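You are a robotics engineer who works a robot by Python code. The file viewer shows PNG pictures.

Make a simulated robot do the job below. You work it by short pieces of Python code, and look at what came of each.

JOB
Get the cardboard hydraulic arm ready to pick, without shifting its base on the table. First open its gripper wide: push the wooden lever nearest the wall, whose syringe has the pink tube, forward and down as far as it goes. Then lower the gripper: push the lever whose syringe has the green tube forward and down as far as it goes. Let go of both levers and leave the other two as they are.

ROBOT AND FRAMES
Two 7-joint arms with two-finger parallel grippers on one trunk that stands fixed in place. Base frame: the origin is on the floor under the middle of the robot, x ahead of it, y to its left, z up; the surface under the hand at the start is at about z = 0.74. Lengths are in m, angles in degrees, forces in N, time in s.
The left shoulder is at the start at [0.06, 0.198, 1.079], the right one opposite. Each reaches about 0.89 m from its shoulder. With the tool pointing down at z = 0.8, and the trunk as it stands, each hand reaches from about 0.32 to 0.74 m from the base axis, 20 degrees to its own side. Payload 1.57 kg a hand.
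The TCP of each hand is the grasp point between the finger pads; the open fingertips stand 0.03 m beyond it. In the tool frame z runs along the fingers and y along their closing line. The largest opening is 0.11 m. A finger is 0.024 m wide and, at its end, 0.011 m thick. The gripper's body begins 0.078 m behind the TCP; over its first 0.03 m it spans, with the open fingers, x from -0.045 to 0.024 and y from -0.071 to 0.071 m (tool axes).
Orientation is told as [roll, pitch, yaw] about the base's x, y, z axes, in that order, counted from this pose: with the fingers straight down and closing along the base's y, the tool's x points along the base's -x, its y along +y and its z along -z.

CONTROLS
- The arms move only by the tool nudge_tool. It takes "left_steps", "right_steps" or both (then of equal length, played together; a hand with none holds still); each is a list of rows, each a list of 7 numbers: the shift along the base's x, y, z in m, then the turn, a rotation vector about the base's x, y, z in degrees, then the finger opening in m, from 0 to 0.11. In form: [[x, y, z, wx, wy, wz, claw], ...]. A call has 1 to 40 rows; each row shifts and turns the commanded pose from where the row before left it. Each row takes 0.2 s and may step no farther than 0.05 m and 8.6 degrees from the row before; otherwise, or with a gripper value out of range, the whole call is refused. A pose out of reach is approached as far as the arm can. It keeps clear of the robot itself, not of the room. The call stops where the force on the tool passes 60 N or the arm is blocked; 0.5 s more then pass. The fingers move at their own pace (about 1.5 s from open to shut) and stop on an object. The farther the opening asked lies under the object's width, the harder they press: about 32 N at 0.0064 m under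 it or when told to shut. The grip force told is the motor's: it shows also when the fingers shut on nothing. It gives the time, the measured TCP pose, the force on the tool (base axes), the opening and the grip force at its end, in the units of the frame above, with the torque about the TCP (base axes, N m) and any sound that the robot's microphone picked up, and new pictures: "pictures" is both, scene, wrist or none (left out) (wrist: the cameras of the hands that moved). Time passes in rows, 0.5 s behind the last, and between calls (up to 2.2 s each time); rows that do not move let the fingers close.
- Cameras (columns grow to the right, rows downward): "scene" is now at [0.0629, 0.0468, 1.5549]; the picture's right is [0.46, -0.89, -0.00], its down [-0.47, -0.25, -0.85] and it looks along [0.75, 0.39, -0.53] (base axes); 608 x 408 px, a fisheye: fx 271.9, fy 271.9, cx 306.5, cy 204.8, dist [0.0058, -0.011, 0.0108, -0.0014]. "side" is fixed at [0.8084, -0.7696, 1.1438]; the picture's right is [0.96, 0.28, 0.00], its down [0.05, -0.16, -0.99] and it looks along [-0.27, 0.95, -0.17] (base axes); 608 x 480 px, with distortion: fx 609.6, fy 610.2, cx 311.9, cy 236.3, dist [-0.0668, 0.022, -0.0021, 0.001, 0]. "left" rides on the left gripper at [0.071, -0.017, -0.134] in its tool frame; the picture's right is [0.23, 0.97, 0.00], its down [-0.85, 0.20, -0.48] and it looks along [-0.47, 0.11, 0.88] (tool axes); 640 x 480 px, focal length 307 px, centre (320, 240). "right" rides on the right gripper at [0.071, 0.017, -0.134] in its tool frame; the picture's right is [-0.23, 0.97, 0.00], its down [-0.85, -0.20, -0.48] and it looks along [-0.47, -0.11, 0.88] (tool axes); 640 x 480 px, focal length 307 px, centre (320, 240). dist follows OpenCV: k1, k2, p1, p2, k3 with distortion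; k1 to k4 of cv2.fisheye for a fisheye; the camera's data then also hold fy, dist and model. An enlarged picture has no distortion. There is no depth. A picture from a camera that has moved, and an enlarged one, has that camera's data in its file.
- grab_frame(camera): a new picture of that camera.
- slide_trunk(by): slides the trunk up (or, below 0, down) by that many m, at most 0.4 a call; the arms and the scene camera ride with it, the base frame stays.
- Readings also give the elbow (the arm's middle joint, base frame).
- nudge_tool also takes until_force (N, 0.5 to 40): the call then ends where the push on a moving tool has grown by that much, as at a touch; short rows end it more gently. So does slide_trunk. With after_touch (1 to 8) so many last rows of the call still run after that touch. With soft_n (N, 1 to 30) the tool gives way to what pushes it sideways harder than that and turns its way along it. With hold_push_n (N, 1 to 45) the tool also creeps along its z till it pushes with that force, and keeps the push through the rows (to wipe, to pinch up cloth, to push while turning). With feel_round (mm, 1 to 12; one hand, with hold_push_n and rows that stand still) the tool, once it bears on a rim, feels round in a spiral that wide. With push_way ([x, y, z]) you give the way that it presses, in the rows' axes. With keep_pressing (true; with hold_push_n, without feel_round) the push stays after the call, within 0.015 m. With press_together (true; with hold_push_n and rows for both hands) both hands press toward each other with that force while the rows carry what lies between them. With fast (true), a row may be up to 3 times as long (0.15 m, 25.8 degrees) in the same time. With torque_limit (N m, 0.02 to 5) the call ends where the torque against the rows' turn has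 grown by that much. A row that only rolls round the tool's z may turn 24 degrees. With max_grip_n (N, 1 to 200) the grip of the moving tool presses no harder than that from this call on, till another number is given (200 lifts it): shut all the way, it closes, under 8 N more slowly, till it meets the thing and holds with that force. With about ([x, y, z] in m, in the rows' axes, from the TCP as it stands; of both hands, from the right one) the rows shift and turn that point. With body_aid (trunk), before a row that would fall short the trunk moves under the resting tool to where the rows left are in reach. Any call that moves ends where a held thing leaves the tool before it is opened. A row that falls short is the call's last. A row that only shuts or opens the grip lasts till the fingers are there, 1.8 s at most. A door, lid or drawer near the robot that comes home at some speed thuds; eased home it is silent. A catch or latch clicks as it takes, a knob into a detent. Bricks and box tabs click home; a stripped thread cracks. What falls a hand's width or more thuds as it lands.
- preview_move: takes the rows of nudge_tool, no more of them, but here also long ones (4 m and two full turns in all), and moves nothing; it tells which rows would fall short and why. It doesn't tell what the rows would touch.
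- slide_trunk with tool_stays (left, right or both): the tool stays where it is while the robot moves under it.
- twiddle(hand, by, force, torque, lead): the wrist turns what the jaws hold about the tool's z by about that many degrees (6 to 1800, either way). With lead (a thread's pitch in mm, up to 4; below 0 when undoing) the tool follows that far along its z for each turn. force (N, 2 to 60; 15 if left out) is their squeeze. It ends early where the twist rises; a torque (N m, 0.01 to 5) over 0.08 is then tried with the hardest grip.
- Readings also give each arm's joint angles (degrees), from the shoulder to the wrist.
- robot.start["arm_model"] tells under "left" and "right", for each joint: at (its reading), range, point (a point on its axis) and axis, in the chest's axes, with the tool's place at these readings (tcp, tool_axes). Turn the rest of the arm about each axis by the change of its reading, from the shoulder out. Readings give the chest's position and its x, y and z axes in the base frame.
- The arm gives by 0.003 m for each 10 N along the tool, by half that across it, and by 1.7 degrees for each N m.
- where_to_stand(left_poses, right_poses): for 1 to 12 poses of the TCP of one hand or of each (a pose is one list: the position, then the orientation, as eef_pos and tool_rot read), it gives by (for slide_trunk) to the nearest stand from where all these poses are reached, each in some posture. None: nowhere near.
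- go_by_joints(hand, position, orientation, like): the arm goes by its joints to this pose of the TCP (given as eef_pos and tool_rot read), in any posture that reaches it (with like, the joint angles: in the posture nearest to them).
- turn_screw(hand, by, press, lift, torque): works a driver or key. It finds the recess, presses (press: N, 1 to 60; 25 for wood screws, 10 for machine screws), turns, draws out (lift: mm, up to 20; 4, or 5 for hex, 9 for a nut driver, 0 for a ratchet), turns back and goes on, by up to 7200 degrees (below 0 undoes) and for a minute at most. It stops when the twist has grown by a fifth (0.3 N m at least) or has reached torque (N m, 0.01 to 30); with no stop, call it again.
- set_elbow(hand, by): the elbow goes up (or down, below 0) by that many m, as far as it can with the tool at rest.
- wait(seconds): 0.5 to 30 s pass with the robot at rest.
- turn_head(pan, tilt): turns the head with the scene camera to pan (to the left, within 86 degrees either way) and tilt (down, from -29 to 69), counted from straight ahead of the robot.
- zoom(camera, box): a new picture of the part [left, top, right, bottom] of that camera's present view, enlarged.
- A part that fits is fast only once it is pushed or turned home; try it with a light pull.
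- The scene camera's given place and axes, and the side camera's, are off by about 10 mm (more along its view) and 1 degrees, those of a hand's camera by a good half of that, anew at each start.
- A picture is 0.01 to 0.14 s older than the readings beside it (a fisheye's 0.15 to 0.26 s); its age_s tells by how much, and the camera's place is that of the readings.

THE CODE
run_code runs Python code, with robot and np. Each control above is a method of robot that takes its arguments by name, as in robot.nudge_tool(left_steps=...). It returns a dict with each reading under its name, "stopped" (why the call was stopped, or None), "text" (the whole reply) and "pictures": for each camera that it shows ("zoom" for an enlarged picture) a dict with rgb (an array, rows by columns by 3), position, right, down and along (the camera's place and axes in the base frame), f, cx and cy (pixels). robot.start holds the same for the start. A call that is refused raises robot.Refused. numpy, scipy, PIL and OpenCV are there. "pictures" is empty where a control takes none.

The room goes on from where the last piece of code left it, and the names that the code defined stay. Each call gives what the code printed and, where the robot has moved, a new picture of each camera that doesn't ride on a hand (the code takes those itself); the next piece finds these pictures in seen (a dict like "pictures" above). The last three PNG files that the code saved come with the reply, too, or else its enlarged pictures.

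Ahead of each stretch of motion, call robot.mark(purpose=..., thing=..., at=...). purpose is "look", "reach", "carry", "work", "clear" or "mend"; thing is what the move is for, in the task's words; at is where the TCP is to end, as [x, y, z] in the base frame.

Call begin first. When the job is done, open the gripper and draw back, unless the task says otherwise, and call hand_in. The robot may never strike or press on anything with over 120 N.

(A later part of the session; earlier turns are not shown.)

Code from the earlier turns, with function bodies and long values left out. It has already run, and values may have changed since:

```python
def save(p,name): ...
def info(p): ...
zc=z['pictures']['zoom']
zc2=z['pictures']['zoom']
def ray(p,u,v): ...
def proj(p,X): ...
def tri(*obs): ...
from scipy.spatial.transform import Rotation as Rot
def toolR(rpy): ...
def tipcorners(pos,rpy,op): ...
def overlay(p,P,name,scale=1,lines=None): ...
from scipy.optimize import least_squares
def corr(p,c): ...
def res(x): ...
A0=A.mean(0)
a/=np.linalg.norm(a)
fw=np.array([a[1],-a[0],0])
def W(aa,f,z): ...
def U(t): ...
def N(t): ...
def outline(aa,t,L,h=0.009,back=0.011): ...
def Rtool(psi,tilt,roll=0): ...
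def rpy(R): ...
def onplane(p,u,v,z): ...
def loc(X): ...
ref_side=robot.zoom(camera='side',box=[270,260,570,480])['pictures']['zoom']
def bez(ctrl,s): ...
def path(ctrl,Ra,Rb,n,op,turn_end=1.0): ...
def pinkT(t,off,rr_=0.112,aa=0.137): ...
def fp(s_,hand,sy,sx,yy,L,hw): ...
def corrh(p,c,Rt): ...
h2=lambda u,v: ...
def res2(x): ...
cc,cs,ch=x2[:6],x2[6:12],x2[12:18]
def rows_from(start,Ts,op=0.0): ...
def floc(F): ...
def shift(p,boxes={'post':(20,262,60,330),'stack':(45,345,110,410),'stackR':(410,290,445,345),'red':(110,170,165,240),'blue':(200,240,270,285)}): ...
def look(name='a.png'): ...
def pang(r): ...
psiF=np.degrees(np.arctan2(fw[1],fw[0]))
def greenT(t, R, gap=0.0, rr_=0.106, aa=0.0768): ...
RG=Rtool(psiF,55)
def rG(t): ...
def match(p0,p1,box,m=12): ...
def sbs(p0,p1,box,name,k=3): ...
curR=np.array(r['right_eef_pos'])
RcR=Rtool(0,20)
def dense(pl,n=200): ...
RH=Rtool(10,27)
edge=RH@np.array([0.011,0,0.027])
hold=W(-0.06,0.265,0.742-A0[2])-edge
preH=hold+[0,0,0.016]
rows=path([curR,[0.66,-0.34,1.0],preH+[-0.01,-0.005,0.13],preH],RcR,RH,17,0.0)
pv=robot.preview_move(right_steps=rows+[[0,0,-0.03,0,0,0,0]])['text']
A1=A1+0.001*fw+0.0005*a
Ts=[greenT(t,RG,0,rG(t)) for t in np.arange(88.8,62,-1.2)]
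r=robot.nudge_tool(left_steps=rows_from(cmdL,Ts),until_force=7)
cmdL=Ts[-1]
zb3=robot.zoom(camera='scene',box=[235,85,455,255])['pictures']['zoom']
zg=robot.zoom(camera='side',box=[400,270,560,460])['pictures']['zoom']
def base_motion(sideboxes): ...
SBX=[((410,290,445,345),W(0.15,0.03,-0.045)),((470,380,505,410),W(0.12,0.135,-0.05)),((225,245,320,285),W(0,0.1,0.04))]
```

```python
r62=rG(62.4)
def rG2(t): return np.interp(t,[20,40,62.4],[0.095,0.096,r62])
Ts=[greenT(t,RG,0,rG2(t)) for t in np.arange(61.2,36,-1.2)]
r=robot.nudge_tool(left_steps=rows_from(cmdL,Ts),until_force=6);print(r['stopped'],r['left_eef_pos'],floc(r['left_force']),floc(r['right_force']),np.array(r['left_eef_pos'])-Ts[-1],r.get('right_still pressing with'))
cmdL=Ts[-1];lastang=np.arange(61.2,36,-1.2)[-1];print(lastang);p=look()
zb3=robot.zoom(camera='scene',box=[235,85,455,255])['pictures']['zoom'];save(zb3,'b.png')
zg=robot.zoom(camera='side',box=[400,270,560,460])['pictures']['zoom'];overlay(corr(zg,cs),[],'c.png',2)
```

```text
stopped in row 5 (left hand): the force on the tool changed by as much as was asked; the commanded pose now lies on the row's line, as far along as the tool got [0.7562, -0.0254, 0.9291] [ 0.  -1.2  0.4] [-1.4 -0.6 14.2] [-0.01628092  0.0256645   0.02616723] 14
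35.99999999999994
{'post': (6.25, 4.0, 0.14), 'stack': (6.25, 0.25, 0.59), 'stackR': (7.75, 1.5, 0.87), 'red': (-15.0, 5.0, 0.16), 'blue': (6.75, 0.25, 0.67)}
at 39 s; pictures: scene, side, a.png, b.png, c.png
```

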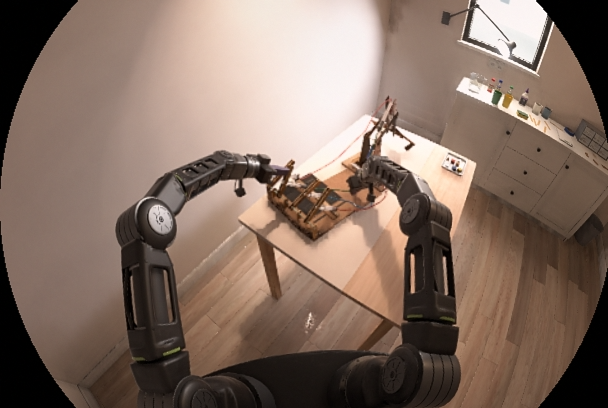

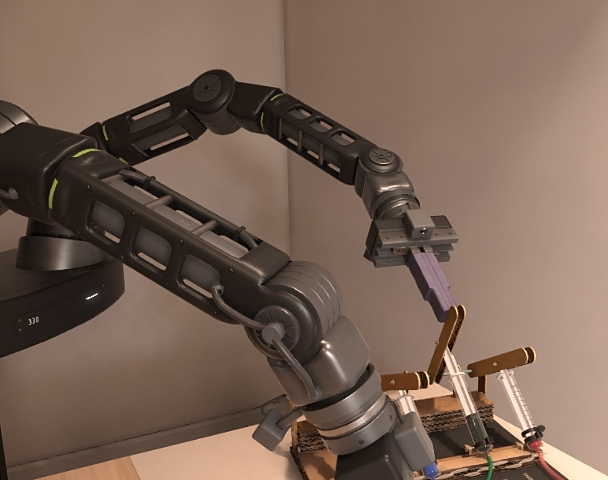

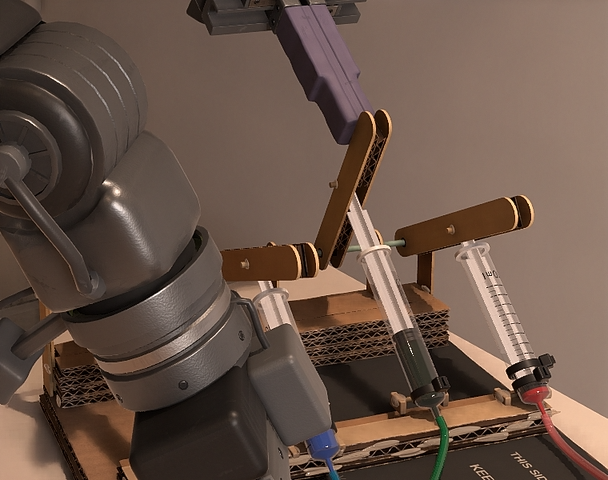

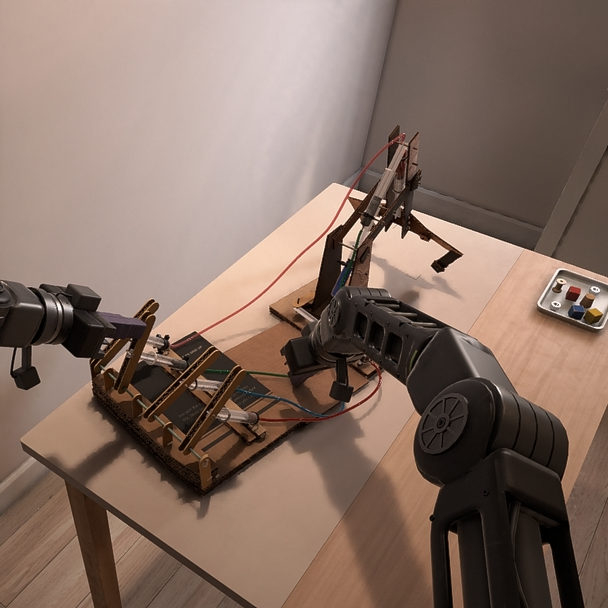

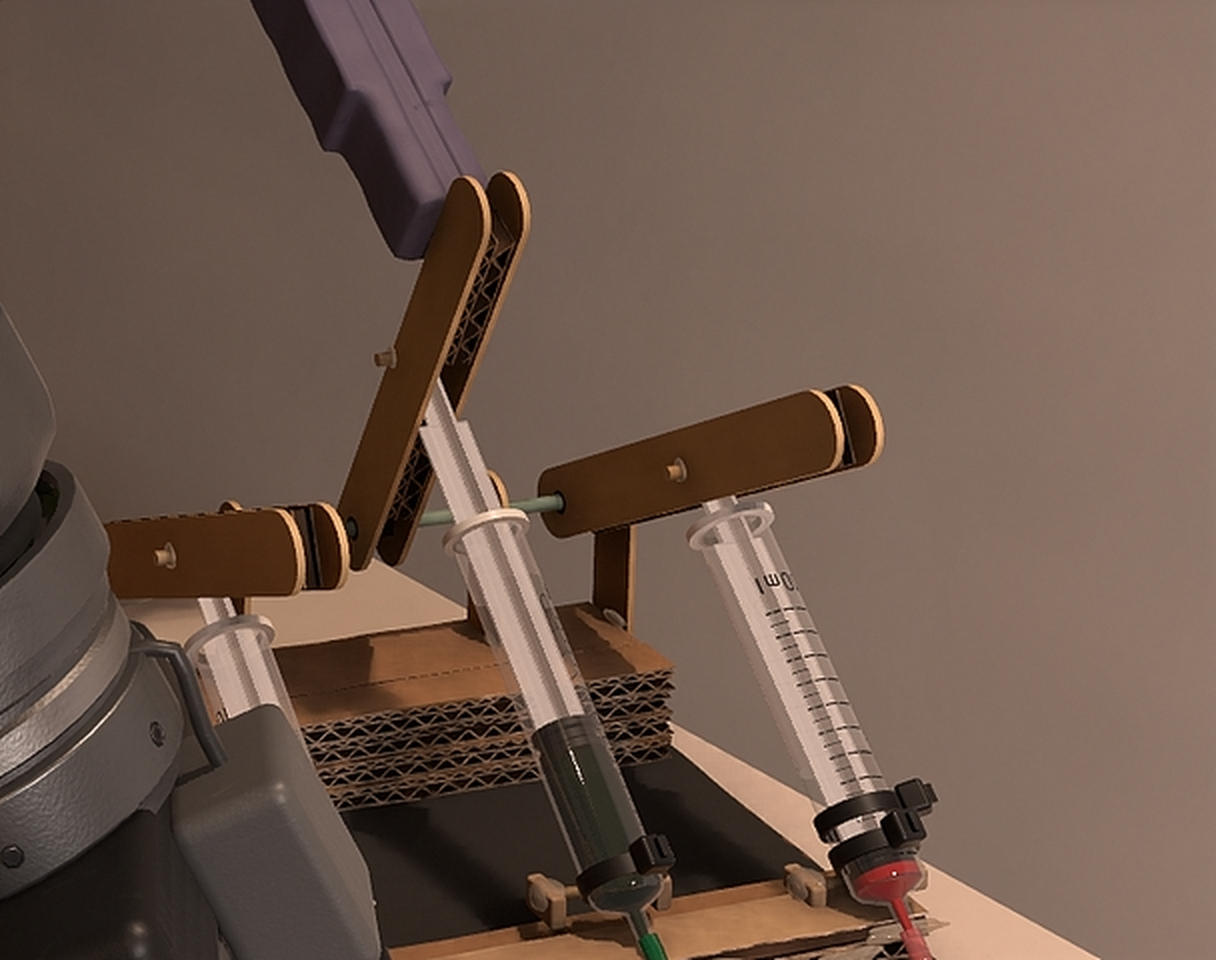

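```python
print(r['text'])
zg0=robot.zoom(camera='side',box=[410,295,530,455])['pictures']['zoom'];overlay(zg0,[],'a.png',2)
za0=robot.zoom(camera='scene',box=[350,88,430,168])['pictures']['zoom'];overlay(za0,[],'b.png',2)
save(robot.grab_frame(camera='left')['pictures']['left'],'c.png')
```

```text
t: 39.2
left_eef_pos: [0.7562, -0.0254, 0.9291]
left_tool_rot: [-0.3, -54.9, -56.9]
left_force: [-0.6, 1.0, 0.4]
left_torque: [-0.01, -0.01, 0.0]
left_opening: 0.0001
left_grasp_force: 24.7
left_joint angles: [0.3, 61.0, 9.8, 61.6, 33.5, 32.3, -84.8]
left_elbow: [0.3465, 0.2335, 1.193]
right_eef_pos: [0.7743, -0.3068, 0.7798]
right_tool_rot: [0.1, -27.5, 9.7]
right_force: [-1.5, -0.3, 14.2]
right_still pressing with: 14
right_torque: [0.02, -0.01, -0.02]
right_opening: 0.0
right_grasp_force: 23.3
right_joint angles: [17.1, 69.7, 8.2, 45.3, -22.3, 36.4, -16.2]
right_elbow: [0.3486, -0.3043, 1.1208]
left joints allow a turn about the tool's z of: [130.0, -270.0]
trunk travel left (down, up): [-0.528, 0.062]
chest position: [0.0011, -0.0003, 1.08]
chest axes: [[1.0, -0.0002, -0.0014], [0.0002, 1.0, -0.0001], [0.0014, 0.0001, 1.0]]
head pan, tilt: [-8.0, 48.0]
stopped in row 5 (left hand): the force on the tool changed by as much as was asked; the commanded pose now lies on the row's line, as far along as the tool got
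at 39 s; pictures: a.png, b.png, c.png
```

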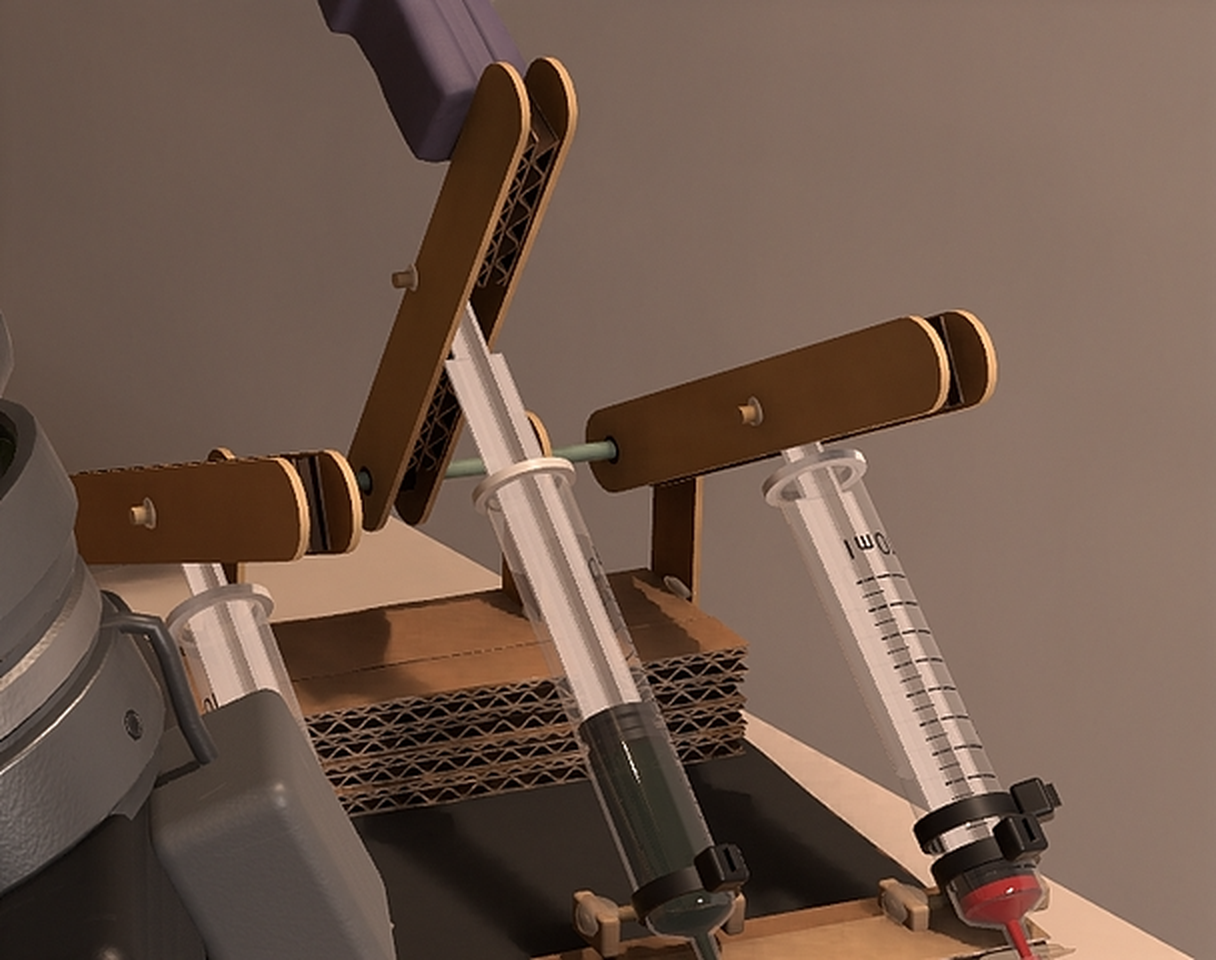

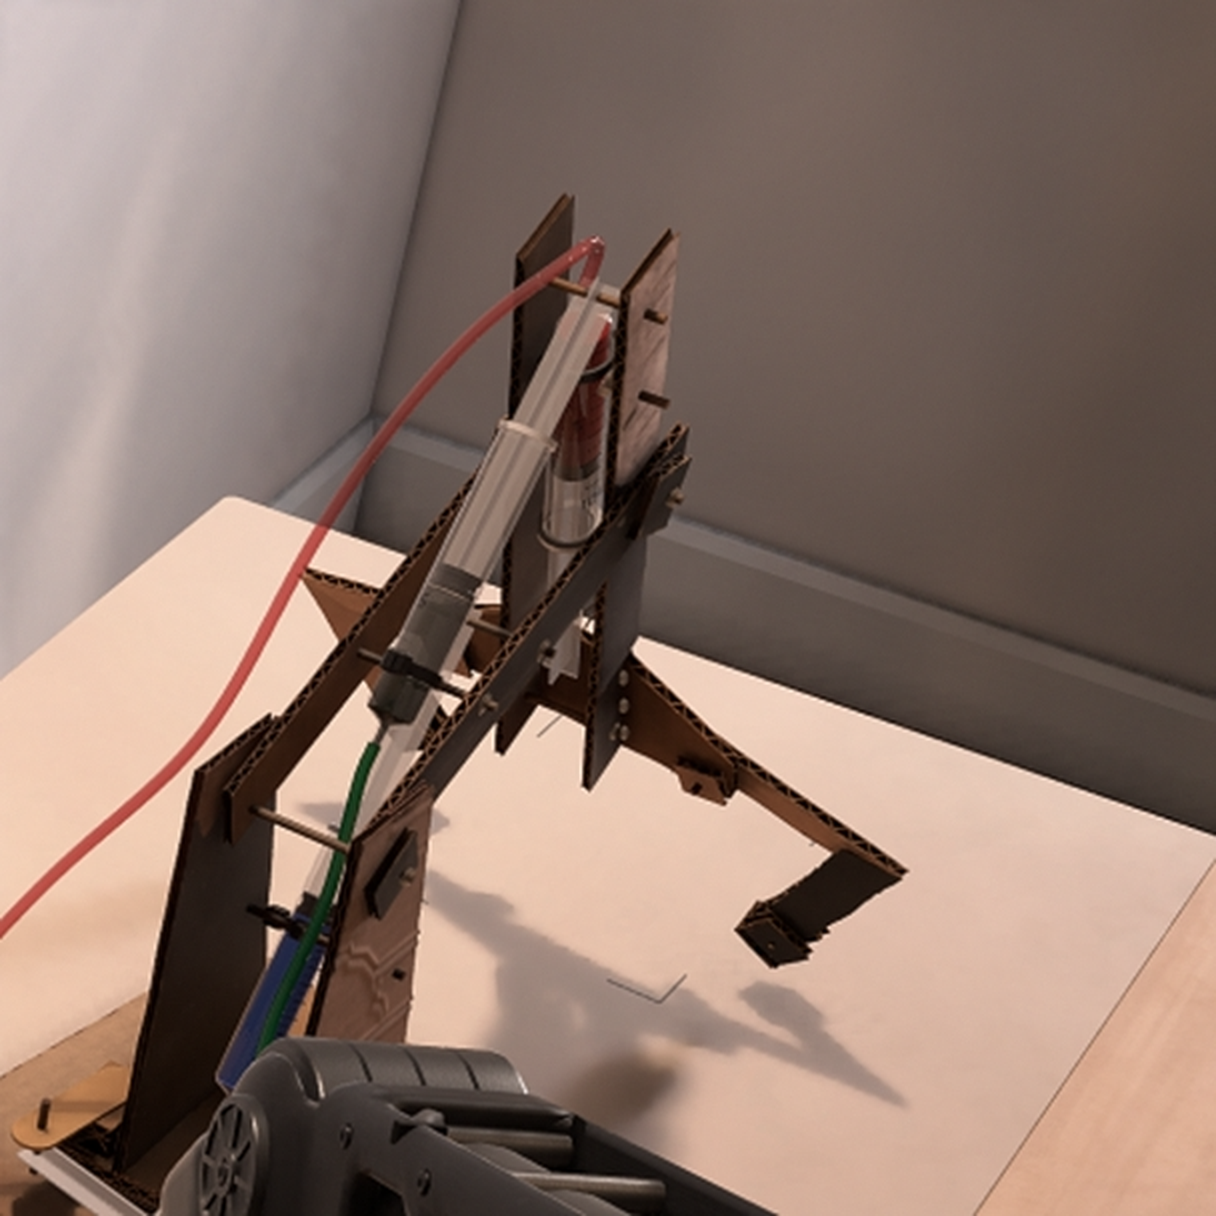

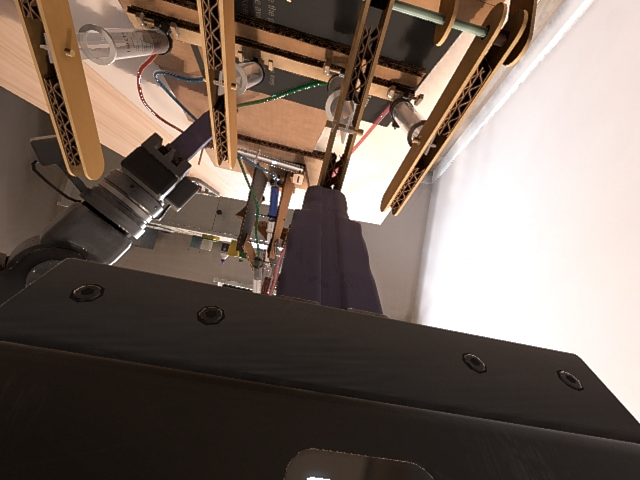

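```python
d=N(35)
r=robot.nudge_tool(left_steps=[[*(0.0006*d).tolist(),0,0,0,0.0]]*16,until_force=8)
print(r['stopped'],r['left_eef_pos'],floc(r['left_force']),floc(r['right_force']))
p=look()
zg1=robot.zoom(camera='side',box=[410,295,530,455])['pictures']['zoom'];overlay(zg1,[],'b.png',2)
GB={'tip':(250,22,295,100),'seal':(285,340,335,380),'flange':(232,222,292,262),'stack':(335,310,380,385),'pinktip':(450,150,505,215)}
for k,b in GB.items():print(k,match(zg0,zg1,b,20))
za1=robot.zoom(camera='scene',box=[350,88,430,168])['pictures']['zoom'];save(za1,'c.png')
print(match(za0,za1,(360,420,460,490),30),match(za0,za1,(90,350,220,460),30))
```

```text
stopped in row 9 (left hand): the force on the tool changed by as much as was asked; the commanded pose now lies on the row's line, as far along as the tool got [0.7553, -0.0245, 0.9274] [-2.1 -2.6  2.3] [-1.  -1.8 14.7]
{'post': (6.5, 3.75, 0.14), 'stack': (6.25, 0.25, 0.59), 'stackR': (7.75, 1.5, 0.87), 'red': (-15.0, 6.5, 0.15), 'blue': (6.75, 0.25, 0.68)}
tip (0.0, 0.0, 1.0)
seal (0.0, 0.0, 1.0)
flange (0.0, 0.0, 1.0)
stack (0.0, 0.0, 1.0)
pinktip (0.0, 0.0, 1.0)
(-0.25, 0.25, 1.0) (0.0, 0.0, 1.0)
at 42 s; pictures: scene, side, a.png, b.png, c.png
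```

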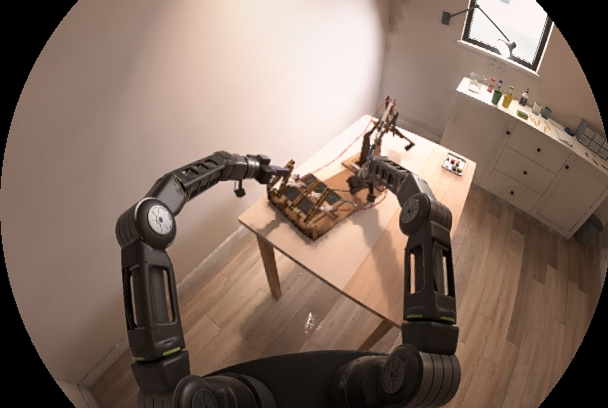

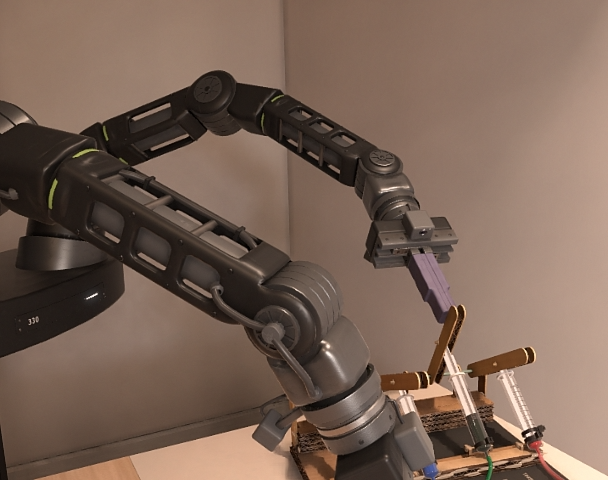

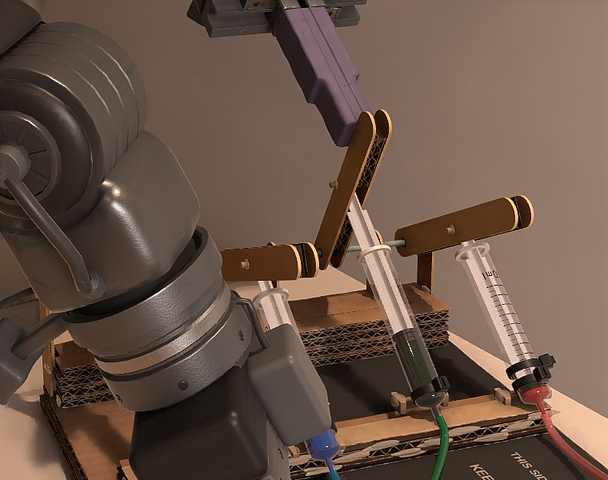

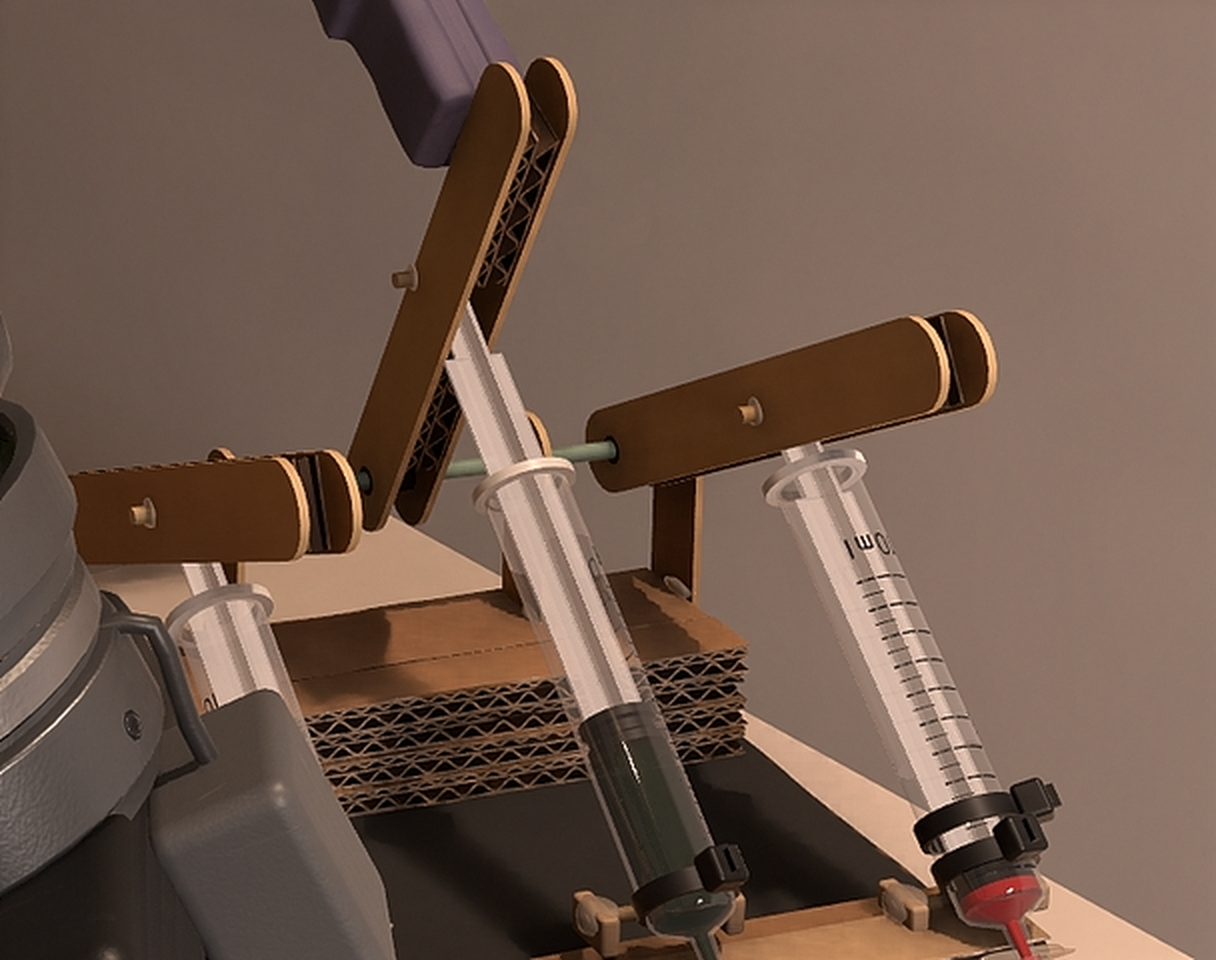

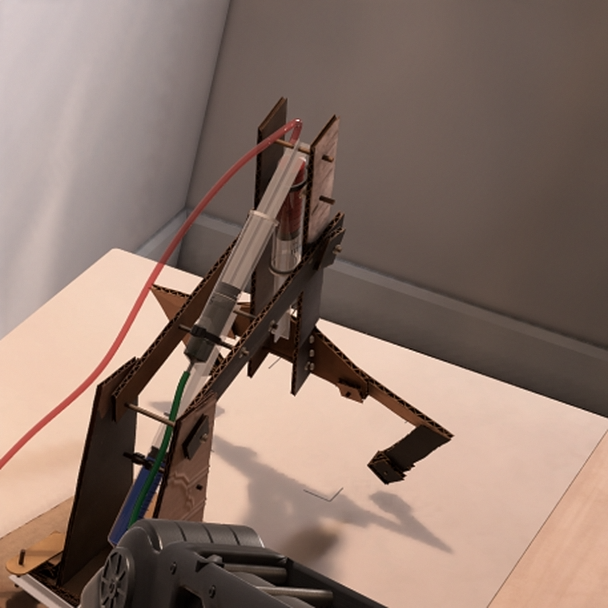

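```python
cL=np.array(r['left_eef_pos']);cR=np.array(r['right_eef_pos'])
eL=np.array([0.63,0.12,1.04]);eR=np.array([0.56,-0.36,0.98])
rl=path([cL,cL-0.07*N(55),eL],RG,Rtool(psiF+12,45),11,0.11)
for q_ in rl[:4]: q_[6]=0.0
rr2=[[0,0,0,0,0,0,0.0]]*2+path([cR,cR+[0,0,0.12],[0.70,-0.33,0.96],eR],RH,RH,14,0.11)
for q_ in rr2[:8]: q_[6]=0.0
rl+=[[0,0,0,0,0,0,0.11]]*(len(rr2)-len(rl))
pv=robot.preview_move(left_steps=rl,right_steps=rr2)['text'];print(pv)
if 'every row' in pv:
    robot.mark(purpose="clear",thing="lever with the green tube and the base",at=eL.tolist())
    r=robot.nudge_tool(left_steps=rl,right_steps=rr2);print(r['text'])
v=base_motion(SBX+[((20,262,60,330),W(-0.116,0,0))])
p=look()
zb3=robot.zoom(camera='scene',box=[235,85,455,255])['pictures']['zoom'];save(zb3,'b.png')
zg2=robot.zoom(camera='side',box=[410,295,530,455])['pictures']['zoom'];save(zg2,'c.png')
for k,b in GB.items():print(k,match(zg0,zg2,b,20))
```

```text
every row is in reach
t: 45.2
left_eef_pos: [0.6318, 0.1177, 1.0416]
left_tool_rot: [0.1, -44.9, -45.1]
left_force: [0.4, 0.0, -0.8]
left_torque: [-0.03, -0.01, -0.04]
left_opening: 0.1101
left_grasp_force: 0.1
left_joint angles: [-1.7, 20.2, -1.0, 99.9, 25.7, 31.4, -68.5]
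left_elbow: [0.1993, 0.2921, 1.3384]
right_eef_pos: [0.561, -0.359, 0.9702]
right_tool_rot: [-0.2, -26.8, 10.1]
right_force: [-1.0, 0.3, -0.4]
right_torque: [-0.01, 0.04, -0.01]
right_opening: 0.1095
right_grasp_force: 0.1
right_joint angles: [27.9, 12.2, 10.5, 106.7, -13.4, 31.9, -23.5]
right_elbow: [0.15, -0.3382, 1.3386]
left joints allow a turn about the tool's z of: [170.0, -260.0]
right joints allow a turn about the tool's z of: [250.0, -180.0]
trunk travel left (down, up): [-0.528, 0.062]
chest position: [0.0013, -0.0008, 1.08]
chest axes: [[1.0, 0.0, -0.0017], [0.0, 1.0, 0.0003], [0.0017, -0.0003, 1.0]]
head pan, tilt: [-8.0, 48.0]
scene (310, 455, 365, 545) (-4.25, -6.5, 0.99) [-3.11613944 -1.69971242]
scene (270, 175, 330, 230) (-1.25, -5.0, 0.92) [-3.11613944 -1.69971242]
scene (420, 380, 475, 440) (-3.5, -5.25, 0.99) [-3.11613944 -1.69971242]
scene (522, 95, 560, 135) (-0.75, -3.75, 0.97) [-3.11613944 -1.69971242]
side (410, 290, 445, 345) (7.75, 1.5, 0.87)
side (470, 380, 505, 410) (7.5, 2.0, 0.98)
side (225, 245, 320, 285) (6.25, -0.5, 0.96)
side (20, 262, 60, 330) (6.25, -0.25, 0.96)
axle mid mm [4.3 0.2] yaw -0.5 cost 13.6
green axle a,f mm [3.7 2.8]
middle a,f mm [1.3 2.2]
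tower a,f mm [-0.3  2.1]
{'post': (6.25, -0.25, 0.96), 'stack': (6.25, 0.25, 0.9), 'stackR': (7.75, 1.5, 0.87), 'red': (6.25, 0.5, 0.98), 'blue': (6.5, 0.0, 0.92)}
tip (0.0, 0.0, 0.99)
seal (0.0, 0.0, 1.0)
flange (0.0, 0.0, 1.0)
stack (0.0, 0.0, 1.0)
pinktip (0.0, 0.0, 1.0)
at 45 s; pictures: scene, side, a.png, b.png, c.png
```

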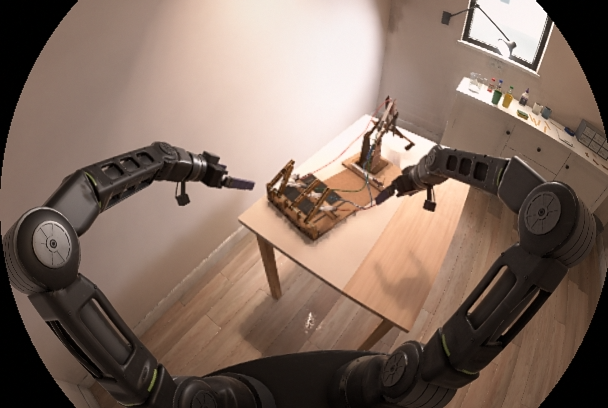

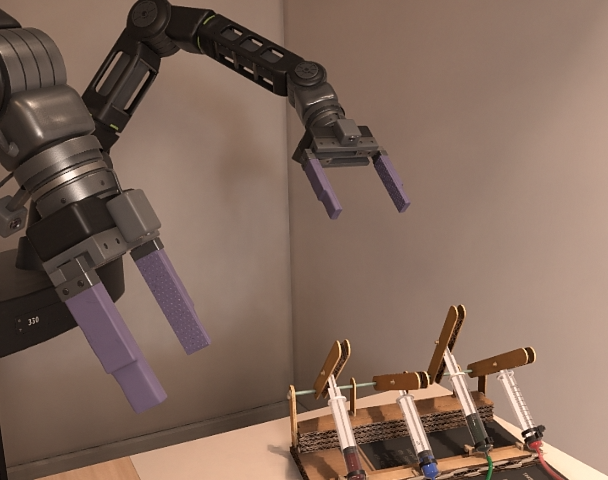

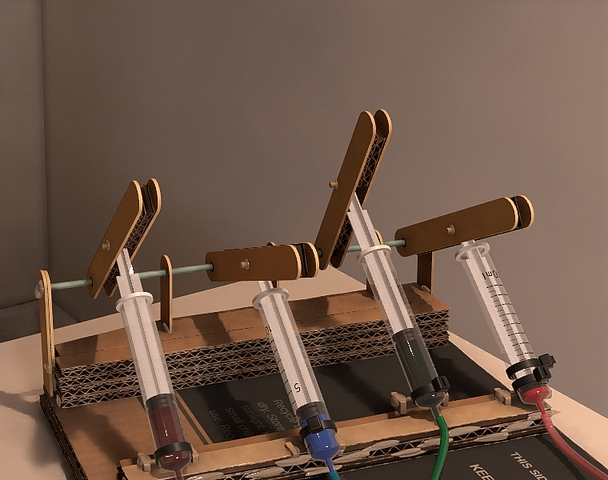

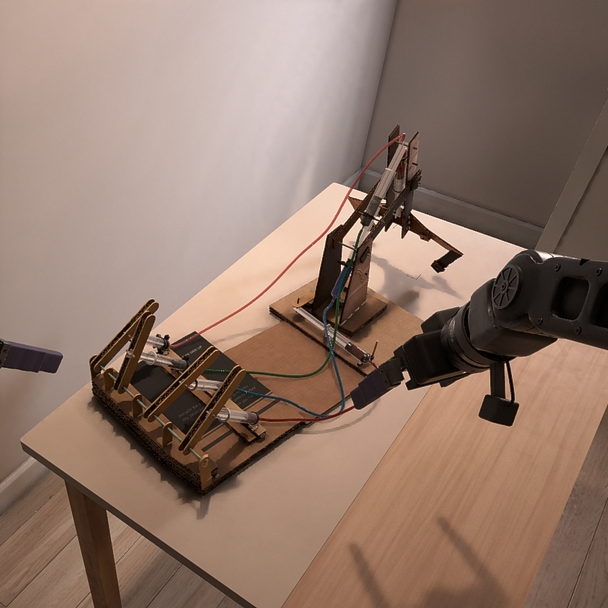

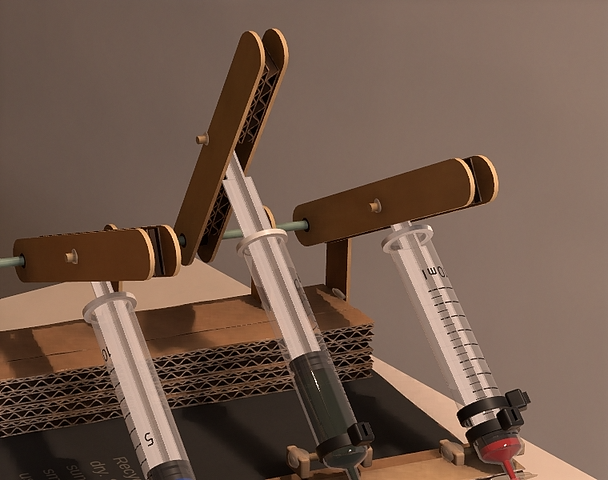

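Request:
hand_in()

```text
Handed in.
```

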